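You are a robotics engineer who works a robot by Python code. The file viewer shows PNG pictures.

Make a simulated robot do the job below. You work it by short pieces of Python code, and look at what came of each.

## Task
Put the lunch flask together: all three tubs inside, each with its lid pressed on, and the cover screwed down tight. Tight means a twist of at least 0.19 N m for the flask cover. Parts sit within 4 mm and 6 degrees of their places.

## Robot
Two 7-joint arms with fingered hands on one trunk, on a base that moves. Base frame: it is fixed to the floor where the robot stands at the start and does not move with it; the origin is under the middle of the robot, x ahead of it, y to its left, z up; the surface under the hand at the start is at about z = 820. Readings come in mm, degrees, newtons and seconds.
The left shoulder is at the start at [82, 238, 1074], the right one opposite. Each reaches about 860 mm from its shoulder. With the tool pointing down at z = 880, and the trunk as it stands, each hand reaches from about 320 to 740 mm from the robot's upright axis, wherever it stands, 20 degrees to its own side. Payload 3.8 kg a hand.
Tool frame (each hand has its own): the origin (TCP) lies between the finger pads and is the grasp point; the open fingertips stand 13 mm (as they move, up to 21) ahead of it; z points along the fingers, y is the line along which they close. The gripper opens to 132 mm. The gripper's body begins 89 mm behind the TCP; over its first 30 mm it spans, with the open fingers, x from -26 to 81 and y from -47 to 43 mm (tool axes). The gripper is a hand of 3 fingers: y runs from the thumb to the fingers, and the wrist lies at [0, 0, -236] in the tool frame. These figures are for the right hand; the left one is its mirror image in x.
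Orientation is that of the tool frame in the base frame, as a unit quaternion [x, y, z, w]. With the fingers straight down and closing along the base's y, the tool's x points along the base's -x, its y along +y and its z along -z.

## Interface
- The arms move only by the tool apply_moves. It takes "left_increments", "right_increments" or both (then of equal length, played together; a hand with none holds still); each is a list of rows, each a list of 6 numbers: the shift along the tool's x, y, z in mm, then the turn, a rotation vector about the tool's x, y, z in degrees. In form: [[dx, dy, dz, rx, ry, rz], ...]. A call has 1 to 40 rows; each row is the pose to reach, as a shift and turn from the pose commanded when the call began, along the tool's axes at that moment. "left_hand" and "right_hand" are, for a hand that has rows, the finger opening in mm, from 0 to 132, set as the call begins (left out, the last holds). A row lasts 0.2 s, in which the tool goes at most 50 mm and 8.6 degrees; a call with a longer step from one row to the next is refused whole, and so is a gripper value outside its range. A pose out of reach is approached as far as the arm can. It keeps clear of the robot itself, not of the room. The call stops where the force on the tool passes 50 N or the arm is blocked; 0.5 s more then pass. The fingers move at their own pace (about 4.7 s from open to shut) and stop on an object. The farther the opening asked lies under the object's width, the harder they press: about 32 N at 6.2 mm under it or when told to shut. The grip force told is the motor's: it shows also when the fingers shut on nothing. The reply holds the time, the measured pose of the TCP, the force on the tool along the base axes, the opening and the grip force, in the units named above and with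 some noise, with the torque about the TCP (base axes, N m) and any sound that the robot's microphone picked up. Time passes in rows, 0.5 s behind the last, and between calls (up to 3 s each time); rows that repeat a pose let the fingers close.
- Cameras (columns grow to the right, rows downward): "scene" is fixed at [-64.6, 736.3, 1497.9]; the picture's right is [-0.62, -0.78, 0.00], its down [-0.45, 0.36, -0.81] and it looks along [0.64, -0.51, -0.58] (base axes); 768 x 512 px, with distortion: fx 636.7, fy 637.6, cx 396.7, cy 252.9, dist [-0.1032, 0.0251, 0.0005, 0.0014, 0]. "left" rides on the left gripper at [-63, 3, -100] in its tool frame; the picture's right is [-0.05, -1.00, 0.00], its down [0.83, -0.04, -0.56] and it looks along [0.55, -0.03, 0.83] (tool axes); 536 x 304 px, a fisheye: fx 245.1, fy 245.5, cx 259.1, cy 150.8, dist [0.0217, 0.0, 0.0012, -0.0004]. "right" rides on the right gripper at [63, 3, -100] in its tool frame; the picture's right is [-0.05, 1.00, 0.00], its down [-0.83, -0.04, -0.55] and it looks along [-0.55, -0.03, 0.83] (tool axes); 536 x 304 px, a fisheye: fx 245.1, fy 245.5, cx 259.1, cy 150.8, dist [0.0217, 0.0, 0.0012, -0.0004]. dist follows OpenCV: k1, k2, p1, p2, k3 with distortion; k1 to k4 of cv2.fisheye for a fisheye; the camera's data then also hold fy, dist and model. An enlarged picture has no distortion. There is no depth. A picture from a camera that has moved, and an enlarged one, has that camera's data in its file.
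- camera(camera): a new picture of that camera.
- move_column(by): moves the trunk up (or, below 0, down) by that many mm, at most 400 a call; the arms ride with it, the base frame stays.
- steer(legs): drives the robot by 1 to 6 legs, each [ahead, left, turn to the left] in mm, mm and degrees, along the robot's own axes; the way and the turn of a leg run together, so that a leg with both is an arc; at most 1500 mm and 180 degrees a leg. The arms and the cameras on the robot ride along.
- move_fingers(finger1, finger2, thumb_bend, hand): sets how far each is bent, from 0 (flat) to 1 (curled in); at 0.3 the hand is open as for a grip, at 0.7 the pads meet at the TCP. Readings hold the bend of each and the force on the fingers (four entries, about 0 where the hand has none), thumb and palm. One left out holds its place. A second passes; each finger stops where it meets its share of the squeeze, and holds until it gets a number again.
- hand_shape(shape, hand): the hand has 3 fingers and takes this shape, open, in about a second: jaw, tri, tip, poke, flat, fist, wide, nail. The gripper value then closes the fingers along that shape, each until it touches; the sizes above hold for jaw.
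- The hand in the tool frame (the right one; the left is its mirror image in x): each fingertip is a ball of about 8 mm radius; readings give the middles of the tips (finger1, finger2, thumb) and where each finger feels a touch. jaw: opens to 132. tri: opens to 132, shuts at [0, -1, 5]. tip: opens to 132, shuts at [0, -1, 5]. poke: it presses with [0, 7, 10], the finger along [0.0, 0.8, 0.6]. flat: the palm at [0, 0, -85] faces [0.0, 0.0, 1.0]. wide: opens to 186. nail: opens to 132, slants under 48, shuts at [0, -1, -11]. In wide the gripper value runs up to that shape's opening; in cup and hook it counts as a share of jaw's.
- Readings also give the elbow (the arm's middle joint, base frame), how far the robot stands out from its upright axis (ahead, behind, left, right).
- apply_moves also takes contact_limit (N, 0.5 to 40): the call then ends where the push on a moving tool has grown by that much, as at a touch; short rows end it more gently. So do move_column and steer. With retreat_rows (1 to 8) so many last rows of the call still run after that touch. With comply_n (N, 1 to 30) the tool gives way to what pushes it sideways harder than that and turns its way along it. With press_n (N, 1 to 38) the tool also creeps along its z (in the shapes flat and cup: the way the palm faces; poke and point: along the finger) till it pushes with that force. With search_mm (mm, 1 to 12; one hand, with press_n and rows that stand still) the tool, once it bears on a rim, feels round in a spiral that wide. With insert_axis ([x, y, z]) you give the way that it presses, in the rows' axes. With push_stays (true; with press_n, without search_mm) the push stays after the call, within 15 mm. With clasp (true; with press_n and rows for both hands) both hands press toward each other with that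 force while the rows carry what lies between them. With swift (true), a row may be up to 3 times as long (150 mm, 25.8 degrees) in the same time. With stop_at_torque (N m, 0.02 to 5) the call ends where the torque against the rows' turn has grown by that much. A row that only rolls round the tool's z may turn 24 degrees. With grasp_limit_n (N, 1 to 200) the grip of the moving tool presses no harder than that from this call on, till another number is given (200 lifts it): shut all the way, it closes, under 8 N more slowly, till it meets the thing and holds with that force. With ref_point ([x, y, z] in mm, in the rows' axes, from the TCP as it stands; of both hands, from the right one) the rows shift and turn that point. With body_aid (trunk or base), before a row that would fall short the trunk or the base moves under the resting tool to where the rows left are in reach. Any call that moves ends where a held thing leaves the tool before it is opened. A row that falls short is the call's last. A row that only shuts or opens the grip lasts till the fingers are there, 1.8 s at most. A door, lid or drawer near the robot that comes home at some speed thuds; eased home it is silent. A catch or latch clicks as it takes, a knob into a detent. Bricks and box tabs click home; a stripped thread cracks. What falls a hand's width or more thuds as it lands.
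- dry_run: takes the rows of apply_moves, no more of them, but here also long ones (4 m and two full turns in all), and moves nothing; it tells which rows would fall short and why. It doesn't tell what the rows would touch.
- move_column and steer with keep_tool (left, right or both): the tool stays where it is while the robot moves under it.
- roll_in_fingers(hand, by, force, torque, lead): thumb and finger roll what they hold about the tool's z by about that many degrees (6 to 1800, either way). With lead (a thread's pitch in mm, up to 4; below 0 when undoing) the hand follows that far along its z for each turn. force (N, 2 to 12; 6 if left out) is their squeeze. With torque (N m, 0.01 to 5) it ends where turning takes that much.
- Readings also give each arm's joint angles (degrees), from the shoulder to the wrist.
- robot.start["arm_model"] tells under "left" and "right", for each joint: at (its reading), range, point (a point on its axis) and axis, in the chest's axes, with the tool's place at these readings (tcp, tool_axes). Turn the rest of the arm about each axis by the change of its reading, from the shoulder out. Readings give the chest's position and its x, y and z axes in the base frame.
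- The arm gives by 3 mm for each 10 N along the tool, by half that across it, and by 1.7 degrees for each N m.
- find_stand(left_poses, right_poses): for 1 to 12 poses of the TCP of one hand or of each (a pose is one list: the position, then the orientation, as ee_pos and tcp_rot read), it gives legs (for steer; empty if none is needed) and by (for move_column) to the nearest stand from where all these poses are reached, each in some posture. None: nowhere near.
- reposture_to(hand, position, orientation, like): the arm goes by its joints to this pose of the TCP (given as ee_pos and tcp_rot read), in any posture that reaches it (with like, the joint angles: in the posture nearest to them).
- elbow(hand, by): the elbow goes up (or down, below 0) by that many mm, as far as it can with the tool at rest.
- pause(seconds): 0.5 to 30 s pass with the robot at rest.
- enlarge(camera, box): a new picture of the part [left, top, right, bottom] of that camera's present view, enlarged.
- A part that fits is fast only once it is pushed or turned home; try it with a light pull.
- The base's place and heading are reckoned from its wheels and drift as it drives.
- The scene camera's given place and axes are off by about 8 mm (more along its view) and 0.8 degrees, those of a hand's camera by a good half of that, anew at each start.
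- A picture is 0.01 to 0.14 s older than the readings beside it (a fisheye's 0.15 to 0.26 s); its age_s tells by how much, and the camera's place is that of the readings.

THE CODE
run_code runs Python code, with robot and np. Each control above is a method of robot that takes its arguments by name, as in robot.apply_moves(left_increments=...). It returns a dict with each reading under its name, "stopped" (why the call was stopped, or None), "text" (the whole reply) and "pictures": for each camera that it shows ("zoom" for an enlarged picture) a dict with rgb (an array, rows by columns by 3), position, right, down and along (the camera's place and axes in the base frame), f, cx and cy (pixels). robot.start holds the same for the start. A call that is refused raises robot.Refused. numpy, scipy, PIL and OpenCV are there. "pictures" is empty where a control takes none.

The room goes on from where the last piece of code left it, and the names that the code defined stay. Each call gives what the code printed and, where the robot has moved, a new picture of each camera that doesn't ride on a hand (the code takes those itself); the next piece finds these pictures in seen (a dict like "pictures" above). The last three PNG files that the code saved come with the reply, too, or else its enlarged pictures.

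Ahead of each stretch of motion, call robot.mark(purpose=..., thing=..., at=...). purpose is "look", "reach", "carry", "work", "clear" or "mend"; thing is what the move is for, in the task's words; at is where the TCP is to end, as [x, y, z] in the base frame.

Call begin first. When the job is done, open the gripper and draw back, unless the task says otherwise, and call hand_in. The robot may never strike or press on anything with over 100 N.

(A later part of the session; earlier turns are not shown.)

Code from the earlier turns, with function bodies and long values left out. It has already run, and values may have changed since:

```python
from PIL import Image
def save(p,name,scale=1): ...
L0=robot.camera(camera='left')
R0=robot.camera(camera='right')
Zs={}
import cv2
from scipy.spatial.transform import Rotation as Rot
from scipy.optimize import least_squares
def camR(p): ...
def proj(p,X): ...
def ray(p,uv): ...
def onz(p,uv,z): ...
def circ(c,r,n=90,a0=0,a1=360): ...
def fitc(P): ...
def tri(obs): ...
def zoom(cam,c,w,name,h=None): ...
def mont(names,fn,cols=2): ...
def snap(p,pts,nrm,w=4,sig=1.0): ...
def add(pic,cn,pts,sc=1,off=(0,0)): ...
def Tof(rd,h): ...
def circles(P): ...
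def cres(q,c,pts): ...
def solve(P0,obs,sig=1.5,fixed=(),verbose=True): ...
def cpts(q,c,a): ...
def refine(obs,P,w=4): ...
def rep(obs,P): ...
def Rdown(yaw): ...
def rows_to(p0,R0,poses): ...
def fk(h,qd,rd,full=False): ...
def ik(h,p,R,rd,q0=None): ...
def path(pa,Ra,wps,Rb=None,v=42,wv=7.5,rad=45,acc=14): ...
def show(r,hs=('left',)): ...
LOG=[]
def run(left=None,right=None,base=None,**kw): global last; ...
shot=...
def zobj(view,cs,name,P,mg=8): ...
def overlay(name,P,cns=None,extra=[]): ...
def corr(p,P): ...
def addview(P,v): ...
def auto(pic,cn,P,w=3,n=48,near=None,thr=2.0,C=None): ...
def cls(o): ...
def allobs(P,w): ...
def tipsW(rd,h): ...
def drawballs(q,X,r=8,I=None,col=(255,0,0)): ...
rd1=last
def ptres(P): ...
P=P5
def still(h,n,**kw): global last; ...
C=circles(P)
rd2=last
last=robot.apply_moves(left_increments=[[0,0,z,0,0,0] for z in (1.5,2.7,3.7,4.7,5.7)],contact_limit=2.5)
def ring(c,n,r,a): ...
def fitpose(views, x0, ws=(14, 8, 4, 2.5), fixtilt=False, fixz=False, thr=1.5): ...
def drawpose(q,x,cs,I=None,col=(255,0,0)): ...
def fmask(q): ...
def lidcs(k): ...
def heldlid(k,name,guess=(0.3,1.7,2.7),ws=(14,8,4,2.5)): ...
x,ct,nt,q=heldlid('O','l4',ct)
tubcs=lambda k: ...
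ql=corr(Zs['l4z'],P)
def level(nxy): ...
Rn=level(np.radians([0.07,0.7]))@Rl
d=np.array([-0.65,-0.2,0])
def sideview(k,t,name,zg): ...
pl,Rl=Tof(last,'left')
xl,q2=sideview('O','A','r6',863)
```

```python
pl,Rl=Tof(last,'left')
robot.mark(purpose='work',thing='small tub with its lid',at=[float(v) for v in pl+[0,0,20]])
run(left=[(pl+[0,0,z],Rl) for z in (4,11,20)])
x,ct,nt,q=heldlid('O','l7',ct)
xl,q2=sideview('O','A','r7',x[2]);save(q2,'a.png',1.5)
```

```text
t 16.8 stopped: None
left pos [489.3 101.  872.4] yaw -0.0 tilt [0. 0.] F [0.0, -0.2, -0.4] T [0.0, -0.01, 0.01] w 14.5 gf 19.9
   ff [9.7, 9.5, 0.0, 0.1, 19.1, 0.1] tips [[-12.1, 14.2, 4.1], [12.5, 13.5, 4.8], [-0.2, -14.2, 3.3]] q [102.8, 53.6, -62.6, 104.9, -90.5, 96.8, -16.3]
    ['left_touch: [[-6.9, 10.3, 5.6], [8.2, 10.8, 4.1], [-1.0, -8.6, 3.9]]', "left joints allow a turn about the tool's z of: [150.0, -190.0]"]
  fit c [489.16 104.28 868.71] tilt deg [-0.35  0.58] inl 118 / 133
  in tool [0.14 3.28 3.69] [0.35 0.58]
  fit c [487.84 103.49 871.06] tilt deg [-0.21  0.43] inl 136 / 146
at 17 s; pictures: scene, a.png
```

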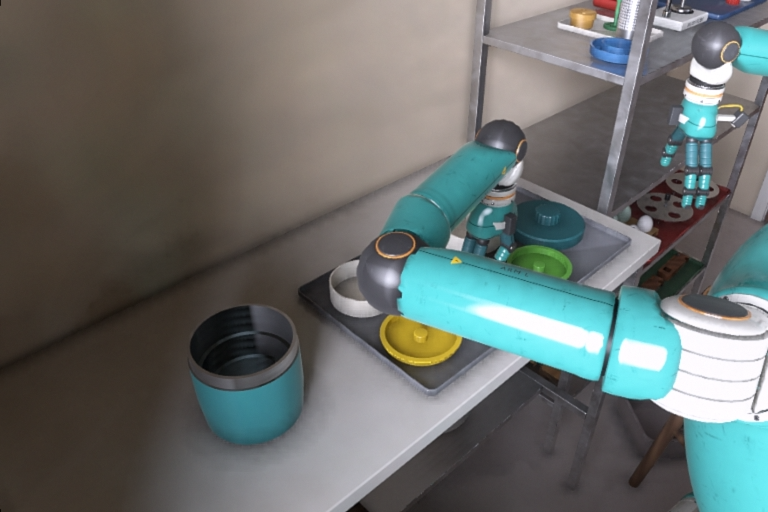

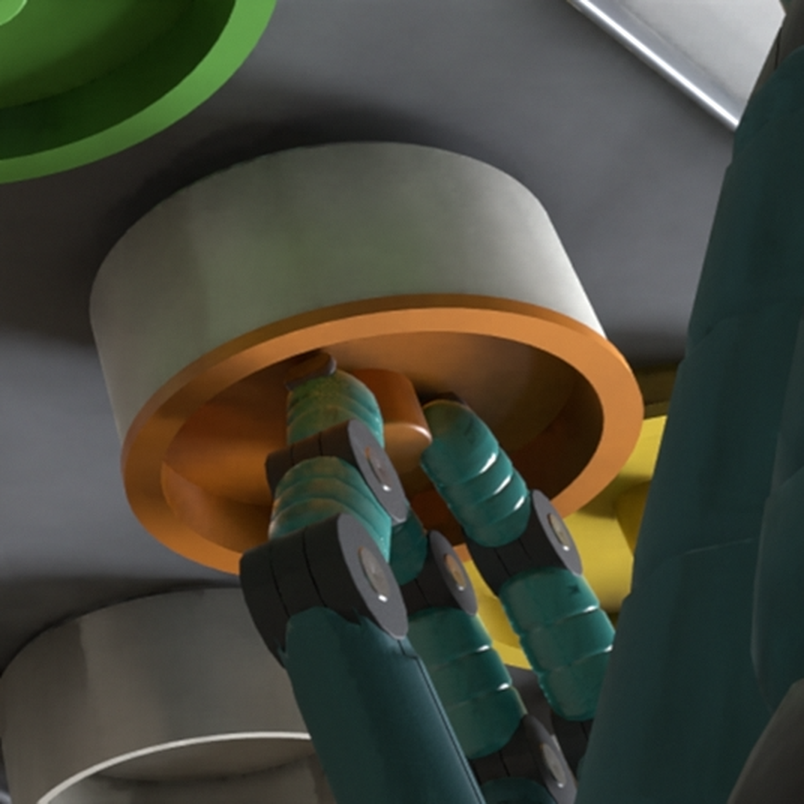

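```python
pl,Rl=Tof(last,'left');ct=np.array([0.2,3.0,2.5]);Rn=level(np.radians([-0.28,0.5]))@Rl
tg=np.array([P['Fx'],P['Fy'],P['Fz']+37+13])-Rn@ct
PL=path(pl,Rl,[[pl[0],pl[1]+5,930],[508,340,1012],[tg[0],tg[1]-8,1012],tg],Rn,v=44,acc=11,rad=[40,80,30])
print(robot.dry_run(left_increments=rows_to(pl,Rl,PL))['text'].split('\n')[0],len(PL))
robot.mark(purpose='carry',thing='small tub with its lid',at=[float(v) for v in tg])
run(left=PL)
x,ct,nt,q=heldlid('O','l8',ct)
shot('scene','s8');zobj('s8',[C['F_sho'],(x[0],x[1],x[2]+10,55)],'s8z',P)
save(Zs['l8'],'a.png',2);save(Zs['s8z'],'b.png',1.5)
```

```text
every row is in reach 14
t 20.2 stopped: None
left pos [ 520.8  514.7 1000.9] yaw 0.0 tilt [-0.34  0.8 ] F [-0.1, -0.3, -1.0] T [0.02, -0.01, 0.04] w 14.5 gf 20.6
   ff [9.6, 9.3, 0.0, 0.0, 19.2, 0.0] tips [[-12.1, 14.2, 4.1], [12.5, 13.5, 4.8], [-0.2, -14.2, 3.3]] q [102.8, 91.4, -58.0, 70.9, -84.6, 107.0, -83.8]
    ['left_touch: [[-8.1, 10.1, 4.8], [7.9, 10.4, 4.6], [0.3, -7.7, 3.4]]', "left joints allow a turn about the tool's z of: [80.0, -250.0]"]
  fit c [521.06 517.14 998.64] tilt deg [0.31 0.02] inl 116 / 133
  in tool [-0.27  2.41  2.29] [0.04 0.82]
at 20 s; pictures: scene, a.png, b.png
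```

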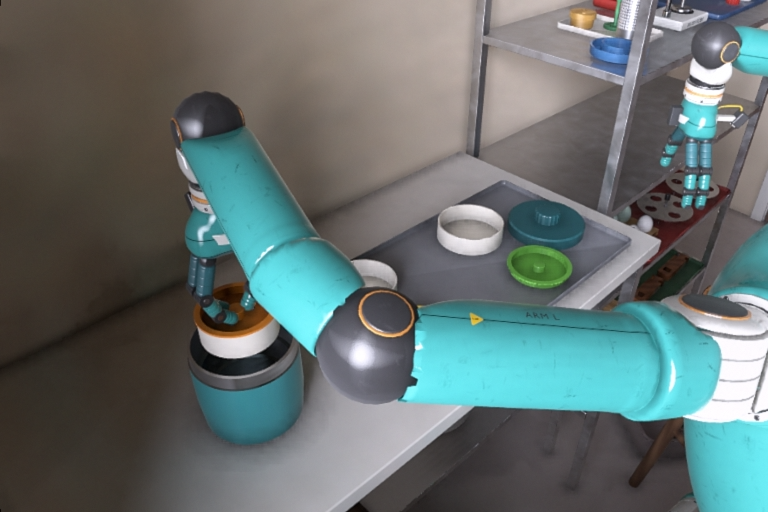

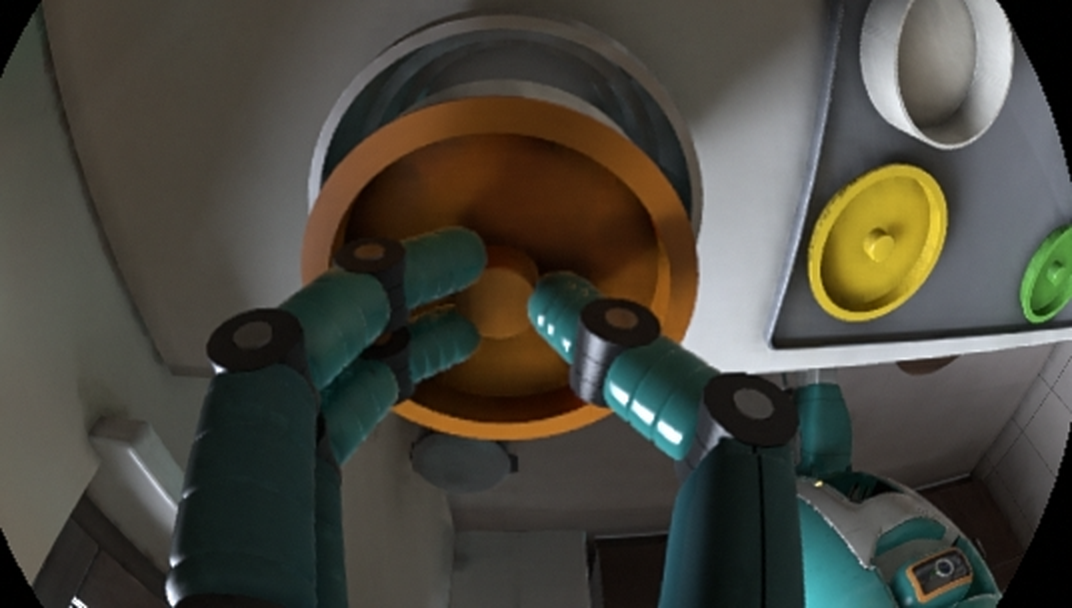

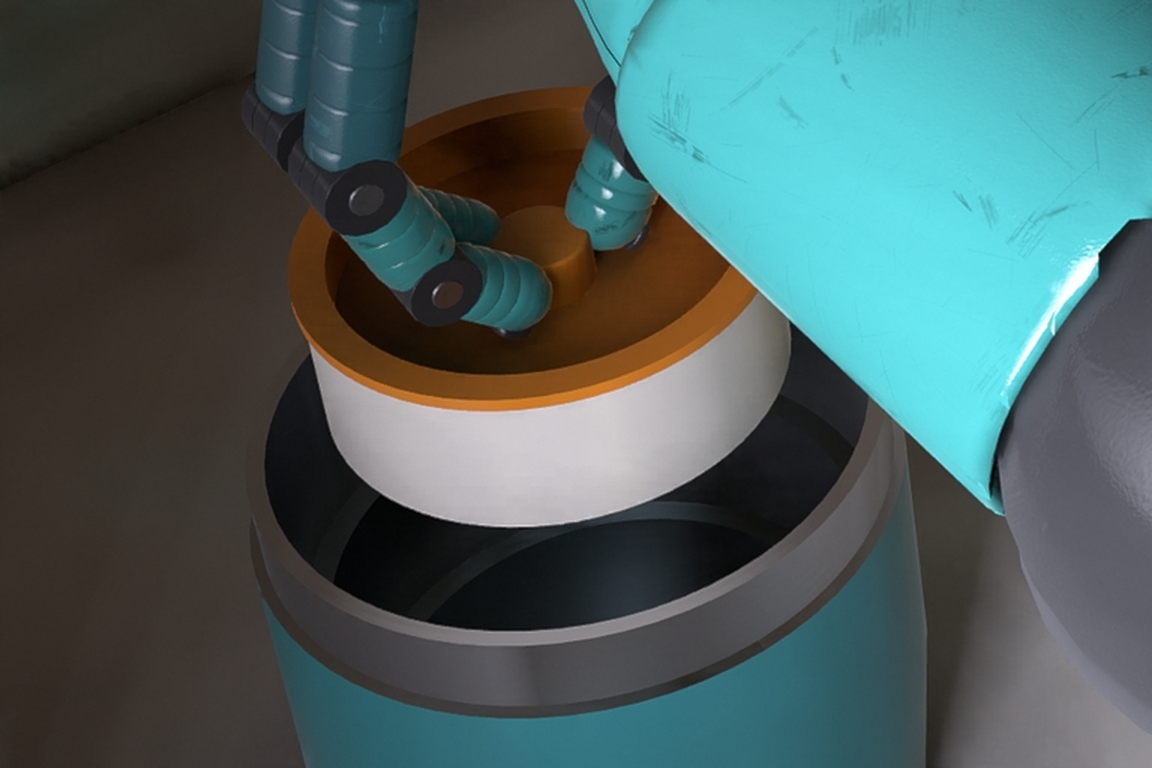

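```python
flcs=[(P['Fri'],0,None),(P['Fro'],0,None)]
def flaskL(name,near=75):
    z=robot.enlarge(camera='left',box=[140,0,370,150])['pictures']['zoom'];z['cam']='left';Zs[name]=z;q=corr(z,P)
    cs=[(P['Fri'],0,near),(P['Fro'],0,near)]
    xf=fitpose([(q,cs)],[P['Fx'],P['Fy'],P['Fz']],ws=(6,4,2.5),fixtilt=True);return xf,q
xf,qf=flaskL('l8F')
qs=fmask(corr(Zs['s8z'],P))
xs=fitpose([(qs,lidcs('O')+[(P['Ar'],-37.1,70)])],x,ws=(8,5,2.5))
qs.pop('mask');xfs=fitpose([(qs,[(P['Fri'],0,100),(P['Fro'],0,80),(P['Frs'],-P['Fs'],70)])],[P['Fx'],P['Fy'],P['Fz']],ws=(3,2),fixtilt=True)
print('lid-flask: hand',x[:3]-xf[:3],'scene',xs[:3]-xfs[:3])
mont([drawpose(qf,xf,flcs),drawpose(qs,xs,lidcs('O')+[(P['Ar'],-37.1,70)])],'a.png')
pl,Rl=Tof(last,'left')
def ontoolx(q,uv,xx):
    o=Rl.T@(q['position']-pl);d=Rl.T@ray(q,uv)[0];return o+d*(xx-o[0])/d[0]
ql=corr(Zs['l8'],P)
print('PIP f',ontoolx(ql,(254/2,335/2),-22),ontoolx(qs,(365/1.5,200/1.5),22),'edge',ontoolx(ql,(207/2,345/2),-22))
print('DIP f',ontoolx(ql,(368/2,251/2),-21),ontoolx(qs,(448/1.5,295/1.5),21))
print('thumb',ontoolx(ql,(753/2,403/2),-11),'edge',ontoolx(ql,(799/2,415/2),-11),ontoolx(ql,(622/2,318/2),-10))
print('prox f',ontoolx(ql,(168/2,580/2),-15),'prox t',ontoolx(ql,(803/2,580/2),-5))
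zoom('scene',(225,255),150,'s8h');save(Zs['s8h'],'b.png',1.5)
```

```text
fit c [523.3  516.85 942.66] tilt deg [0. 0.] inl 18 / 42
  fit c [ 522.35  517.35 1000.12] tilt deg [ 0.21 -0.08] inl 148 / 157
  fit c [523.27 516.9  947.4 ] tilt deg [0. 0.] inl 105 / 114
lid-flask: hand [-2.24  0.29 55.98] scene [-0.93  0.45 52.72]
PIP f [-22.    42.25 -41.45] [ 22.    44.8  -44.87] edge [-22.    49.89 -45.02]
DIP f [-21.    30.29  -9.76] [ 21.    31.75 -12.82]
thumb [-11.   -45.66 -41.37] edge [-11.   -54.56 -44.88] [-10.   -24.94 -14.4 ]
prox f [-15.    41.1  -82.03] prox t [ -5.   -45.69 -74.57]
at 20 s; pictures: a.png, b.png
```

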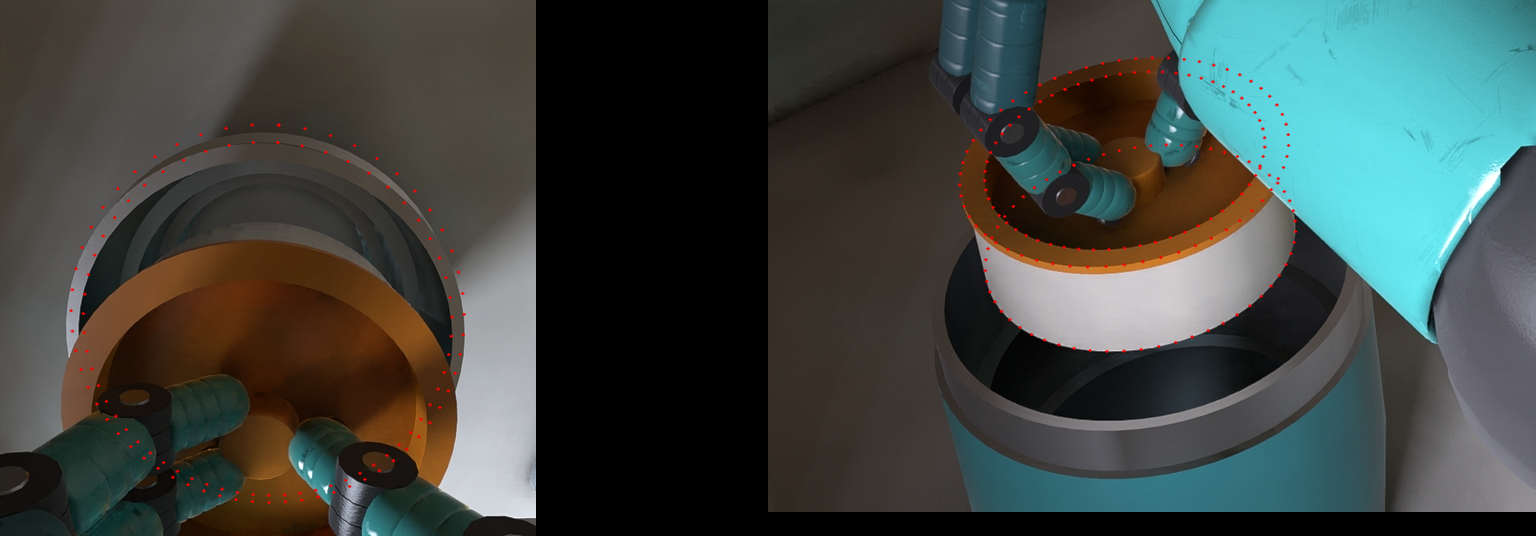

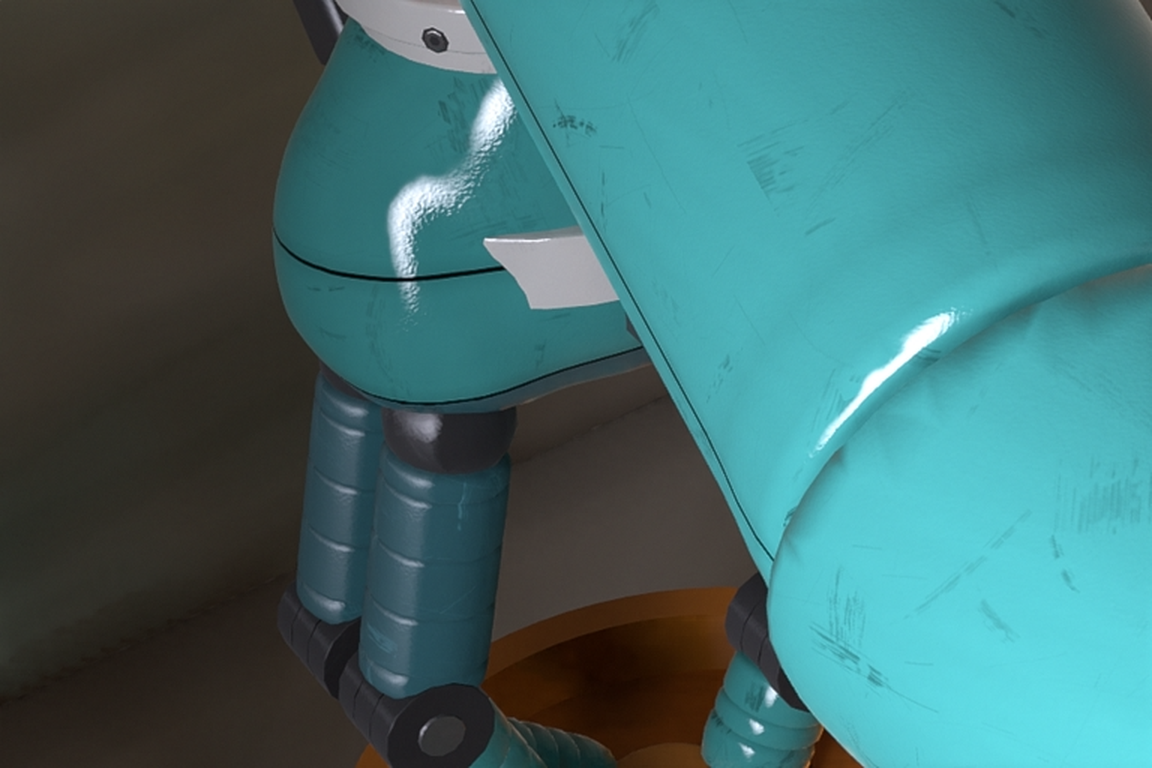

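```python
for z in (945,947.5,950): print(z,fitc(onz(qf,[(80,320),(130,222),(200,175),(265,162),(330,175),(400,225),(452,330)],z)))
c0=fitc(onz(qf,[(80,320),(130,222),(200,175),(265,162),(330,175),(400,225),(452,330)],946.5))
xf=fitpose([(qf,[(P['Fri'],0,85),(P['Fro'],0,85)])],[c0[0],c0[1],946.5],ws=(4,3,2),fixtilt=True,thr=1)
print('lid-flask hand',x[:3]-xf[:3])
Image.fromarray(drawpose(qf,xf,flcs)).resize((1072,1072)).save('a.png')
ps,Rs=Tof(robot.start,'left');qb=corr(Zs['s_tubB'],P)
for uv in [(423,630-512),(505,678-512),(582,650-512)]:
    o=Rs.T@(qb['position']-ps);d=Rs.T@ray(qb,uv)[0]
    print([ (o+d*(yy-o[1])/d[1]).round() for yy in (15,0,-15)])
```

```text
945 [516.51 516.86  66.88   0.55]
947.5 [517.71 516.83  65.8    0.54]
950 [518.92 516.8   64.72   0.53]
  fit c [518.97 517.24 948.2 ] tilt deg [0. 0.] inl 74 / 80
lid-flask hand [ 2.09 -0.1  50.43]
[array([  34.,   15., -111.]), array([ 20.,   0., -98.]), array([  6., -15., -84.])]
[array([  47.,   15., -111.]), array([ 34.,   0., -98.]), array([ 21., -15., -85.])]
[array([  58.,   15., -120.]), array([  45.,    0., -108.]), array([ 33., -15., -95.])]
at 20 s; pictures: a.png
```

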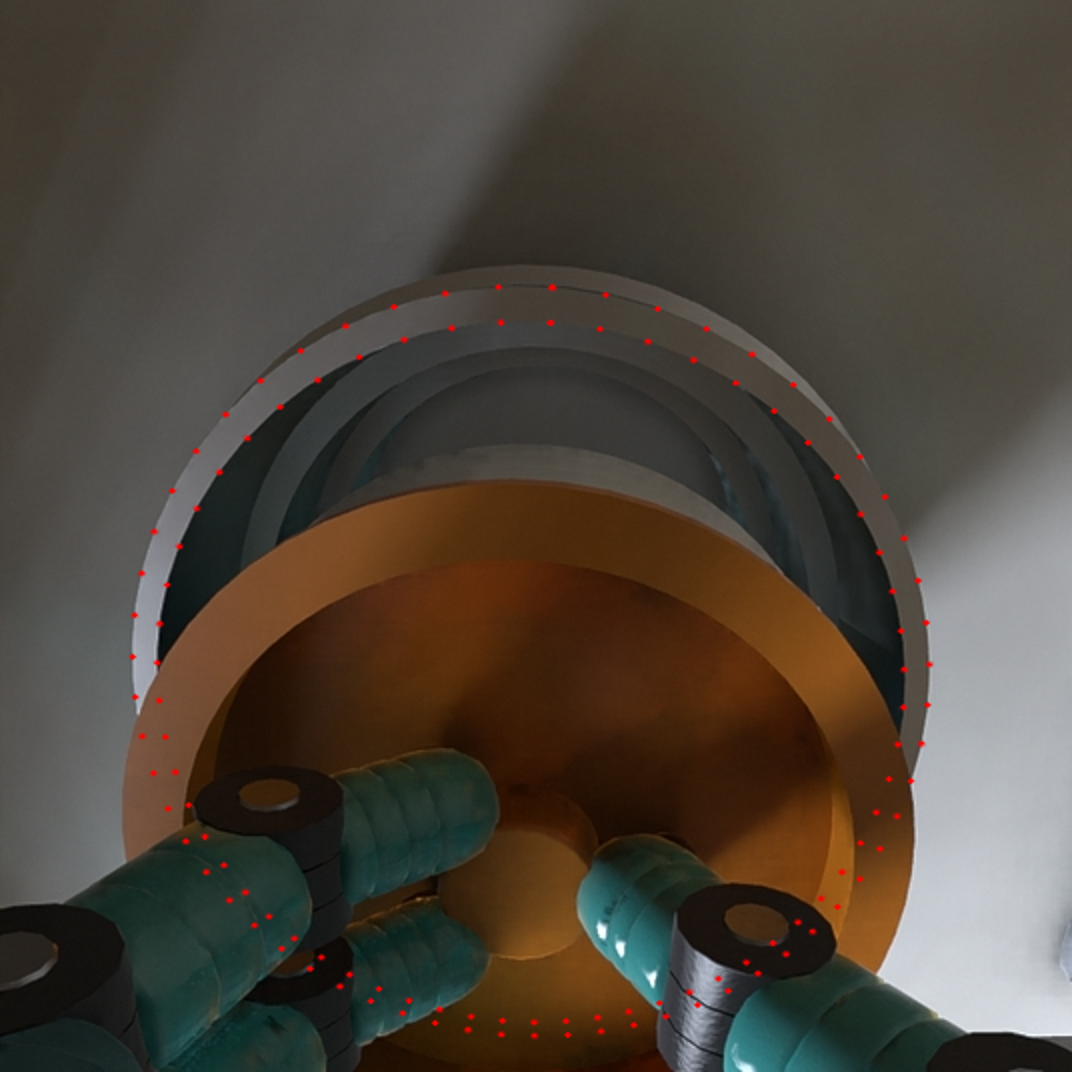

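```python
for k in ('Fri','Fro','Frs','Fs','F1','F2','Fr1','Fr2','Frb'): P[k]*=0.995
P['Fx'],P['Fy'],P['Fz']=519.8,517.8,949.8;C=circles(P)
def toolR(name,h='left'):  # tool axes from the picture's camera axes
    ref=Zs['l2'] if h=='left' else Zs['r1']
    return camR(Zs[name]).T@CT[h]
CT={'left':Rot.from_matrix([camR(p)@Tof(r,'left')[1] for p,r in ((L0['pictures']['left'],robot.start),(Zs['l1'],rd1),(Zs['l2'],rd2),(Zs['l8'],last))]).mean().as_matrix(),
    'right':Rot.from_matrix([camR(p)@Tof(r,'right')[1] for p,r in ((R0['pictures']['right'],robot.start),(Zs['r1'],rd1))]).mean().as_matrix()}
def avgR(*Rs): return Rot.from_matrix(list(Rs)).mean().as_matrix()
pl,Rl=Tof(last,'left');print(np.degrees(toolR('l8')[:2,2]));Rl=avgR(Rl,toolR('l8'))
d=np.array([-1.85,0.25,0]);Rn=level(np.radians([0.25,0]))@Rl
robot.mark(purpose='carry',thing='small tub with its lid',at=[float(v) for v in pl+d-[0,0,138]])
run(left=path(pl,Rl,[pl+d-[0,0,30],pl+d-[0,0,93]],Rn,v=22,acc=8),base={'left':(pl,Rl)})
x,ct,nt,q=heldlid('O','l9',ct)
z=robot.enlarge(camera='left',box=[40,0,480,300])['pictures']['zoom'];z['cam']='left';Zs['l9F']=z;qf=corr(z,P)
cs_in=[(P['Fri'],-P['F1'],70),(P['Fr1'],-P['F1'],70),(P['Fr2'],-P['F2'],40),(P['Fri'],0,50)]
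Image.fromarray(drawpose(qf,[P['Fx'],P['Fy'],P['Fz']],cs_in)).resize((1072,1072)).save('a.png');save(Zs['l9'],'b.png',2)
```

```text
[-0.38  0.72]
t 21.8 stopped: None
left pos [519.3 514.  907.6] yaw -0.1 tilt [-0.23  0.57] F [0.7, 0.1, -1.6] T [0.02, 0.02, 0.02] w 14.4 gf 19.8
   ff [9.4, 9.2, 0.0, 0.0, 19.0, 0.0] tips [[-12.1, 14.2, 4.1], [12.5, 13.5, 4.8], [-0.2, -14.2, 3.3]] q [90.1, 93.6, -59.7, 78.1, -81.9, 92.5, -81.6]
    ['left_touch: [[-8.5, 10.1, 4.4], [7.2, 11.0, 5.1], [-0.4, -7.9, 3.9]]', "left joints allow a turn about the tool's z of: [90.0, -250.0]"]
  fit c [519.36 517.88 905.68] tilt deg [-0.06  0.3 ] inl 124 / 131
  in tool [-0.06  3.86  1.96] [0.29 0.87]
at 22 s; pictures: scene, a.png, b.png
```

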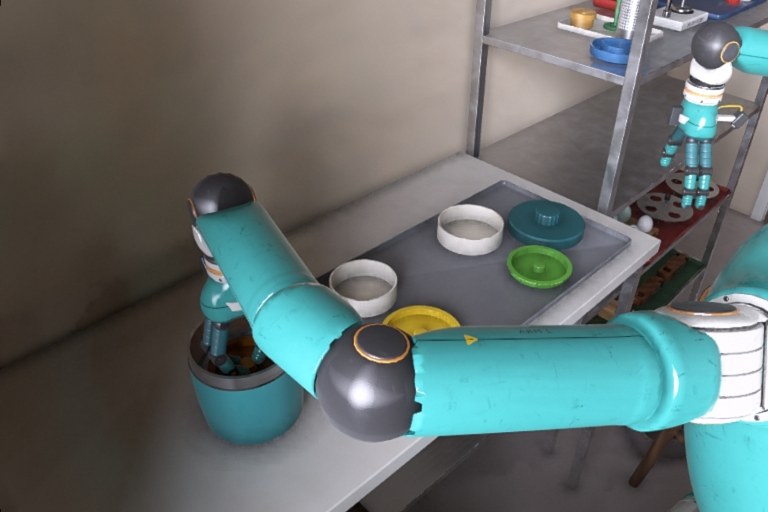

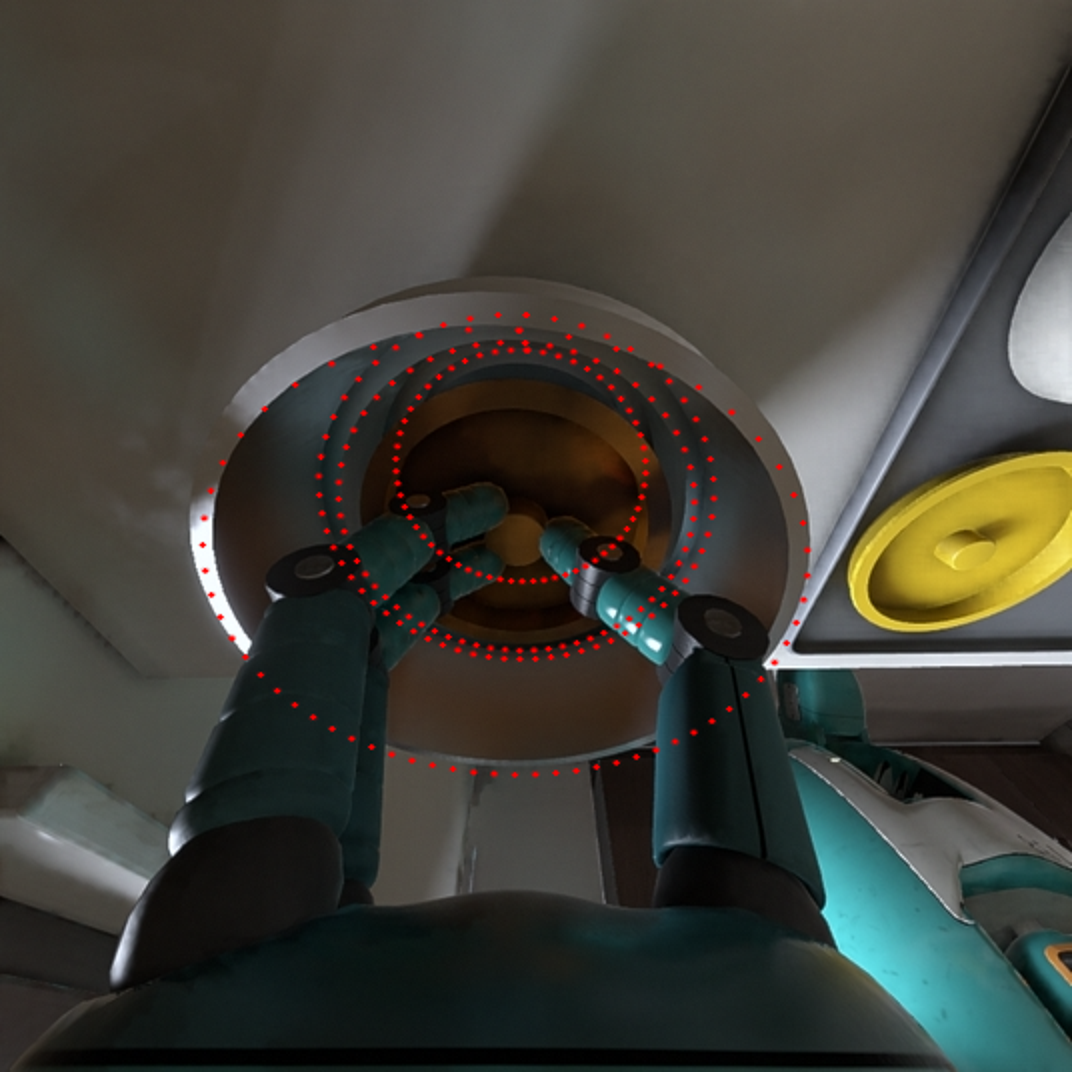

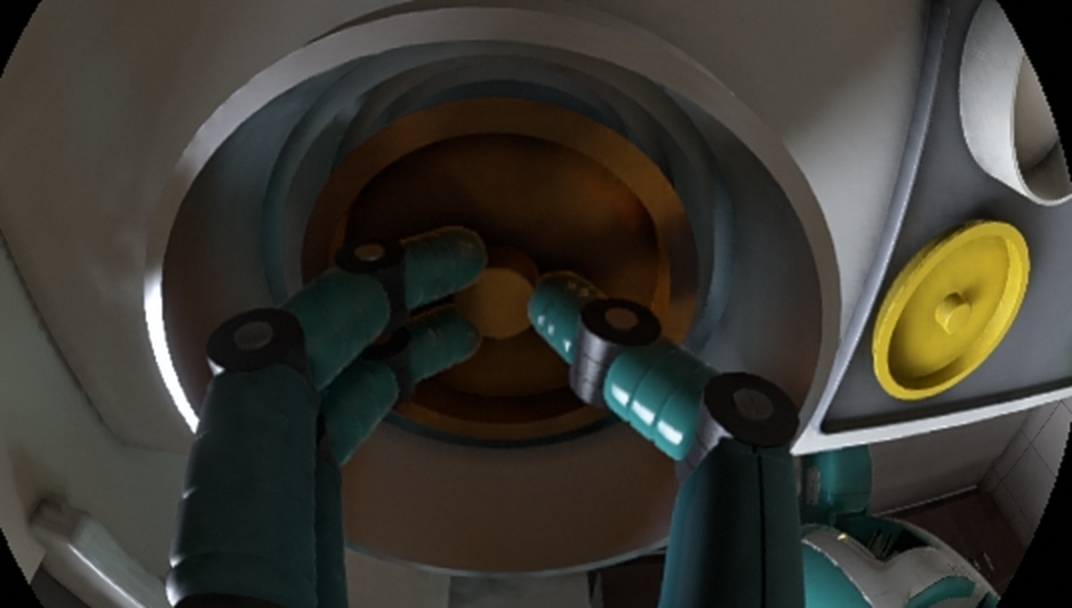

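```python
pts=np.array([(215,510),(260,415),(380,345),(505,324),(640,347),(740,425),(787,555),(500,759),(620,752),(240,630)])/2
for z in (944,946,948): print(z,fitc(onz(qf,pts,z)))
c0=fitc(onz(qf,pts,946.5))
xf=fitpose([(qf,[(P['Fri'],0,None),(P['Fro'],0,85)])],[c0[0],c0[1],946.5],ws=(3,2),thr=1)
n=np.array([xf[3],xf[4],1]);print('lid-axis',x[:3]-(xf[:3]+n*(x[2]-xf[2])),'dz',x[2]-xf[2],'rel tilt',np.degrees(x[3:]-xf[3:]))
```

```text
944 [517.33 518.24  67.79   1.22]
946 [519.59 518.16  65.65   1.18]
948 [521.86 518.08  63.52   1.14]
  fit c [519.97 519.23 946.26] tilt deg [1.   0.58] inl 103 / 123
lid-axis [ 0.1  -0.94  0.  ] dz -40.58214806470312 rel tilt [-1.06 -0.28]
at 22 s; pictures: none, as the robot has not moved
```

```python
pl,Rl=Tof(last,'left');Rl=avgR(Rl,toolR('l9'));d=np.array([0.1,0.6,0])
run(left=[(pl+d-[0,0,z],Rl) for z in (4,9,14,19,24,29,34,38,41,43.5,45.5,47.5,49.5,51.5)],base={'left':(pl,Rl)},contact_limit=4)
x,ct,nt,q=heldlid('O','l10',ct)
save(Zs['l10'],'a.png',2)
zoom('scene',(240,350),170,'s10');save(Zs['s10'],'b.png',1.5)
```

```text
t 24.5 stopped: stopped in row 11 (left hand): the force on the tool changed by as much as was asked; the commanded pose now lies on the row's line, as far along as the tool got
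left pos [519.8 515.1 868.8] yaw -0.1 tilt [-0.11  0.57] F [-0.3, 0.3, 0.5] T [0.04, 0.04, -0.02] w 14.4 gf 19.6
   ff [9.3, 10.2, 0.0, 0.1, 19.4, 0.0] tips [[-11.8, 14.3, 5.1], [12.5, 13.5, 4.8], [-0.2, -14.2, 3.3]] q [85.7, 92.9, -60.6, 79.1, -82.2, 87.0, -81.3]
    ['left_touch: [[-8.4, 10.1, 5.5], [8.5, 10.4, 5.8], [-0.5, -8.8, 4.2]]', "left joints allow a turn about the tool's z of: [90.0, -250.0]", "stopped in row 11 (left hand): the force on the tool changed by as much as was asked; the commanded pose now lies on the row's line, as far along as the tool got"]
  fit c [519.19 518.75 866.94] tilt deg [0.07 0.02] inl 119 / 130
  in tool [0.61 3.63 1.9 ] [0.05 0.59]
at 24 s; pictures: scene, a.png, b.png
```

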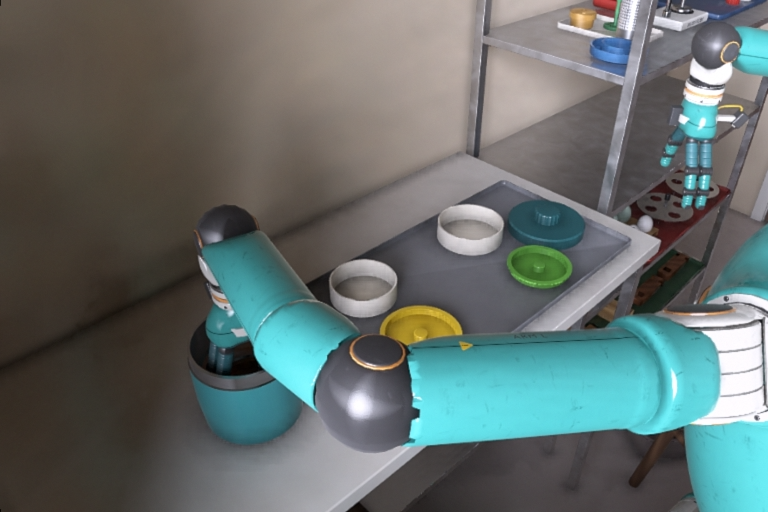

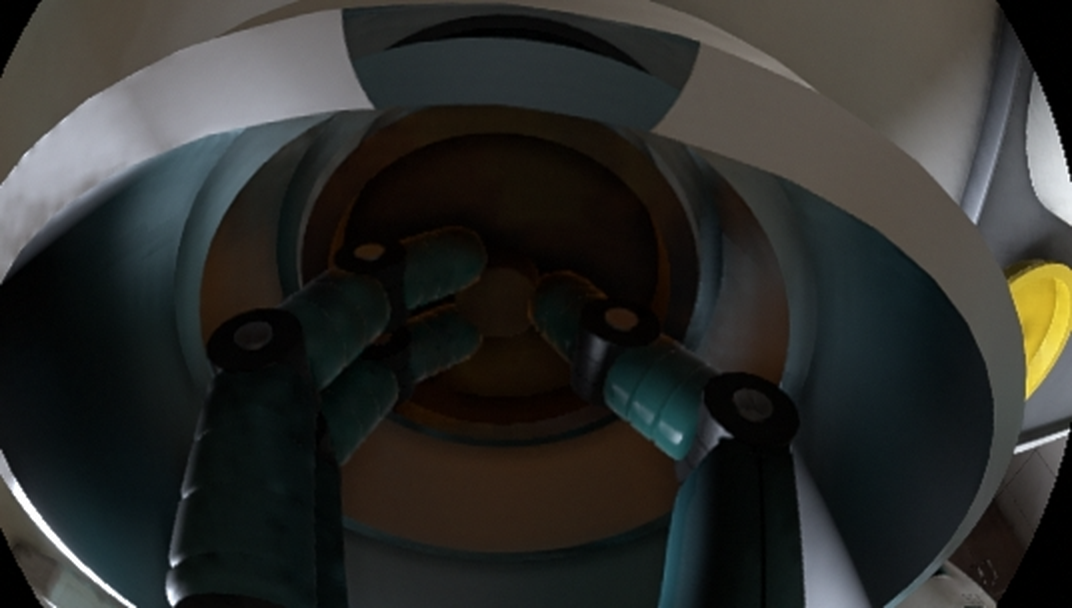

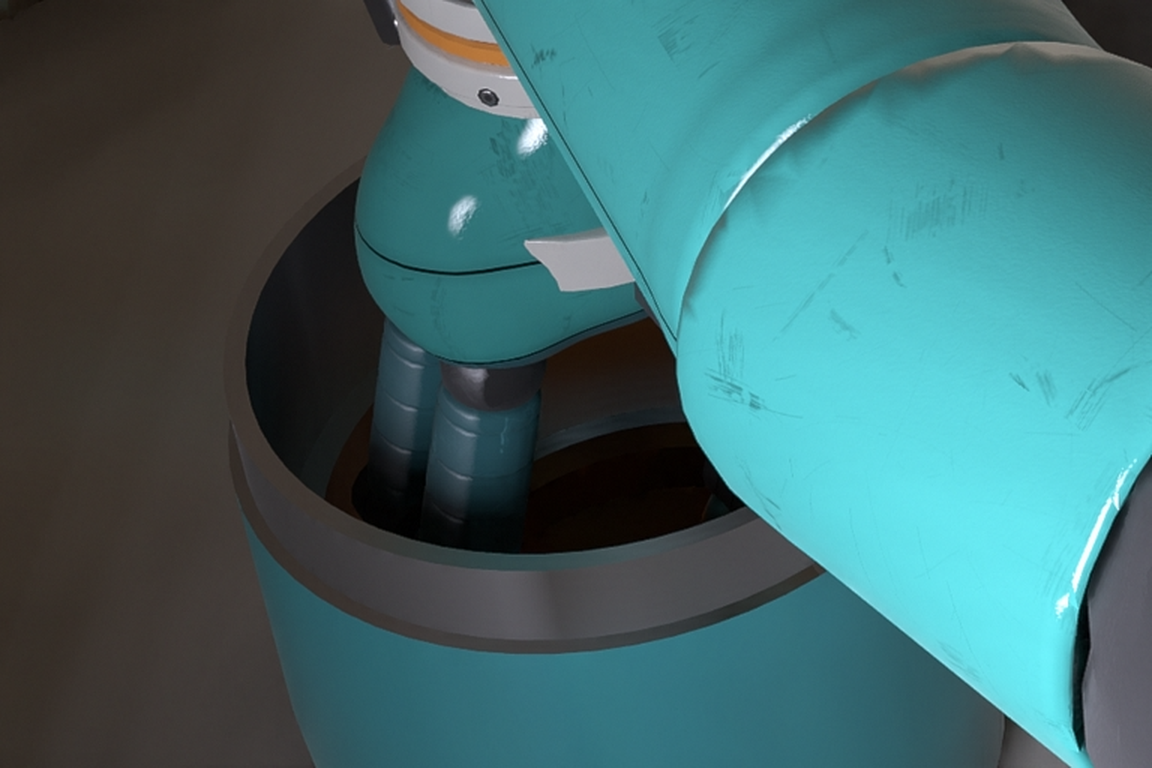

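```python
def gam(I,g=0.55): return (255*(np.asarray(I)/255.)**g).astype(np.uint8)
q=corr(Zs['l10z'],P)
Image.fromarray(gam(q['rgb'])).resize((1072,1072),Image.LANCZOS).save('a.png')
zoom('left',(160,115),70,'l10a');zoom('left',(340,130),70,'l10b');zoom('left',(250,205),110,'l10c',h=60)
mont([gam(Zs[n]['rgb']) for n in ('l10a','l10b','l10c')],'b.png',3)
```

```text
at 24 s; pictures: a.png, b.png
```

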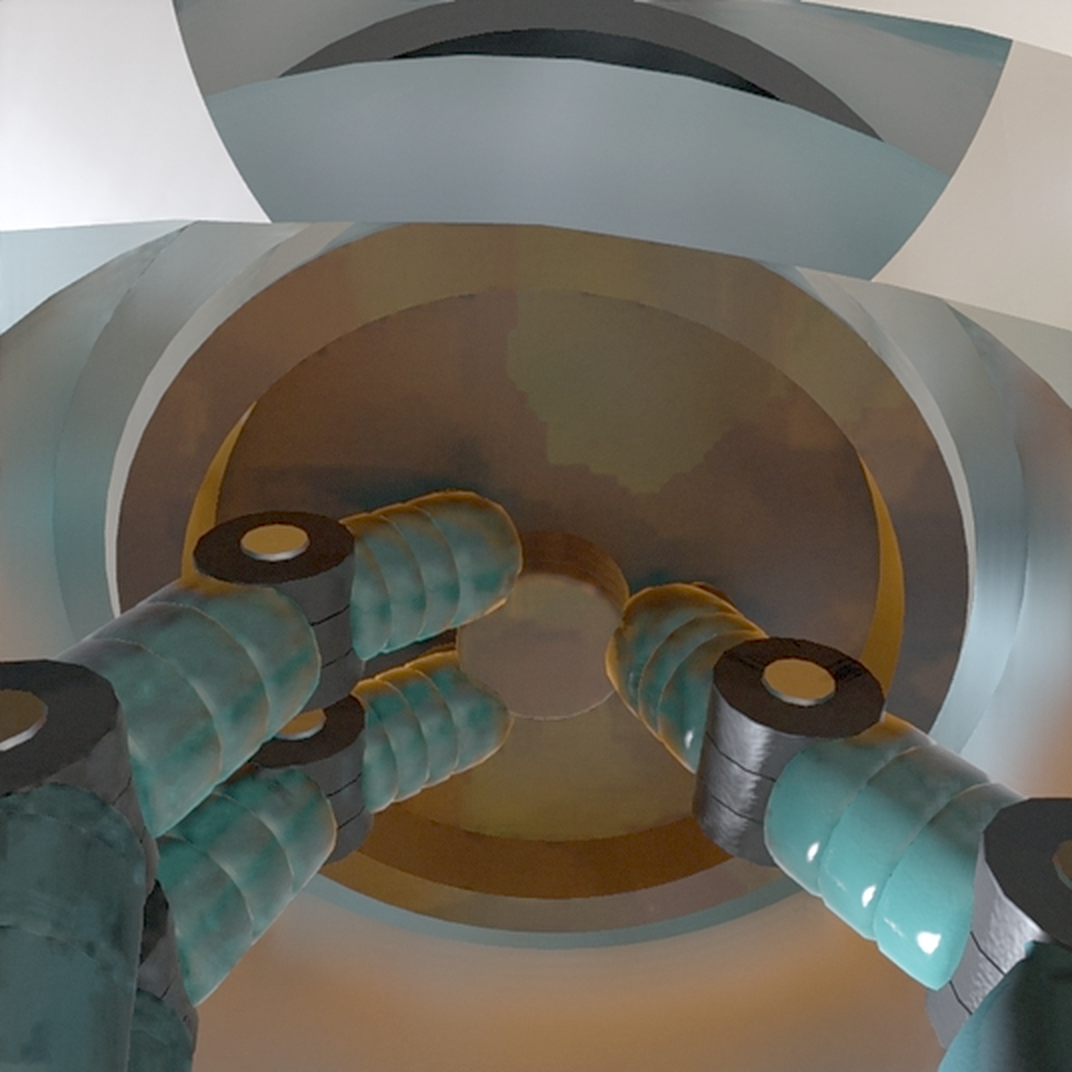

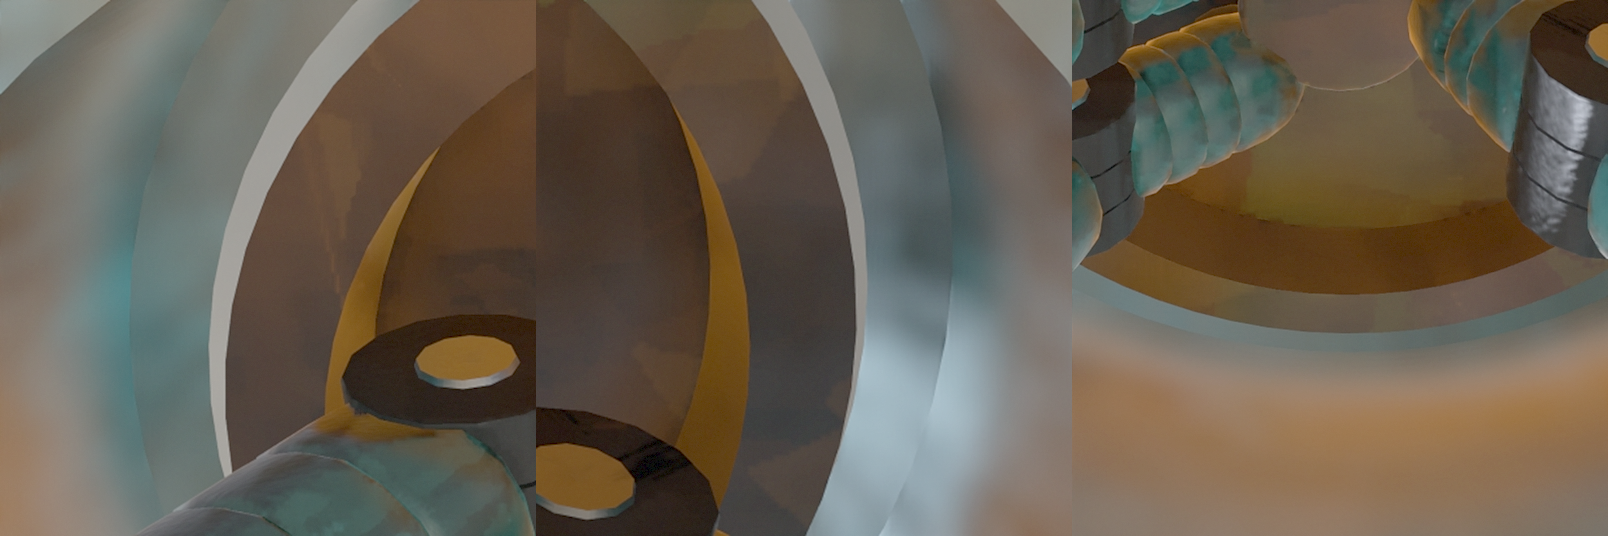

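```python
qa,qb,qc=[corr(Zs[n],P) for n in ('l10a','l10b','l10c')]
inner=[(qa,[(357,2),(290,85),(245,170),(220,250),(209,350),(215,440)]),(qb,np.array([(793,2),(830,80),(857,170),(868,280),(860,380)])-[536,0])]
outer=[(qa,[(160,120),(138,220),(131,310),(138,420)]),(qb,np.array([(905,8),(935,100),(951,200),(950,300),(930,410),(900,500)])-[536,0]),(qc,np.array([(1100,310),(1200,338),(1330,352),(1450,343),(1560,315)])-[1072,0])]
def fitrel(sets,x0):
    def f(v):
        return np.concatenate([cres(qq,(v[0],v[1],v[2]+dz,r),np.array(p,float)) for S,r,dz in sets for qq,p in S])
    s=least_squares(f,x0,loss='soft_l1');return s.x,np.std(s.fun)
xs2,e=fitrel([(inner,P['Fr2'],0),(outer,P['Fr1'],0)],[519.5,518,863]);print(xs2,e)
xl=fitpose([(fmask(qq),lidcs('O')) for qq in (qa,qb,qc)],x,ws=(4,2.5),thr=0.6)
print('lid - step2',xl[:3]-xs2, x[:3]-xs2)
ql=corr(Zs['l10'],P)
print('step1',fitrel([([(ql,np.array([(202,280),(215,225),(270,160),(510,552),(420,543),(620,535),(790,320),(770,235),(715,170)])/2-.25)],P['Fr1'],0)],[519.5,518,902]))
print('rim',fitrel([([(ql,np.array([(30,260),(150,160),(300,117),(510,105),(700,145),(860,215),(960,320),(995,430),(960,550),(50,515)])/2-.25)],P['Fri'],0)],[519.5,518,948]),ql['position'])
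```

```text
[519.8  519.   864.41] 2.1817320875851642
  fit c [519.21 518.7  867.1 ] tilt deg [-0.05 -0.01] inl 75 / 96
lid - step2 [-0.59 -0.3   2.69] [-0.61 -0.25  2.53]
step1 (array([519.74, 519.02, 903.31]), np.float64(0.803380648655124))
rim (array([519.65, 518.31, 949.07]), np.float64(3.120524268395198)) [588.89 516.66 968.82]
at 24 s; pictures: none, as the robot has not moved
```

```python
q8=corr(Zs['l8F'],P);I=np.asarray(q8['rgb']).astype(float)[150:300,130:400]
I=np.clip((I-30)*3.2,0,255).astype(np.uint8);I=cv2.resize(I,None,fx=5,fy=5,interpolation=cv2.INTER_CUBIC);J=I.copy()
for dz,col in ((-85.8,(0,255,0)),(-120,(255,0,0)),(-125,(0,0,255))):
    for u in (proj(q8,circ((519.3,517.24,948.96+dz),P['Fr2'],70))-[130,150]+.5)*5: cv2.circle(J,(int(u[0]),int(u[1])),2,col,-1)
Image.fromarray(np.vstack([I,J])).save('a.png')
zoom('left',(385,205),70,'l10t');Image.fromarray(gam(Zs['l10t']['rgb'])).resize((900,900),Image.LANCZOS).save('b.png')
```

```text
at 24 s; pictures: a.png, b.png
```

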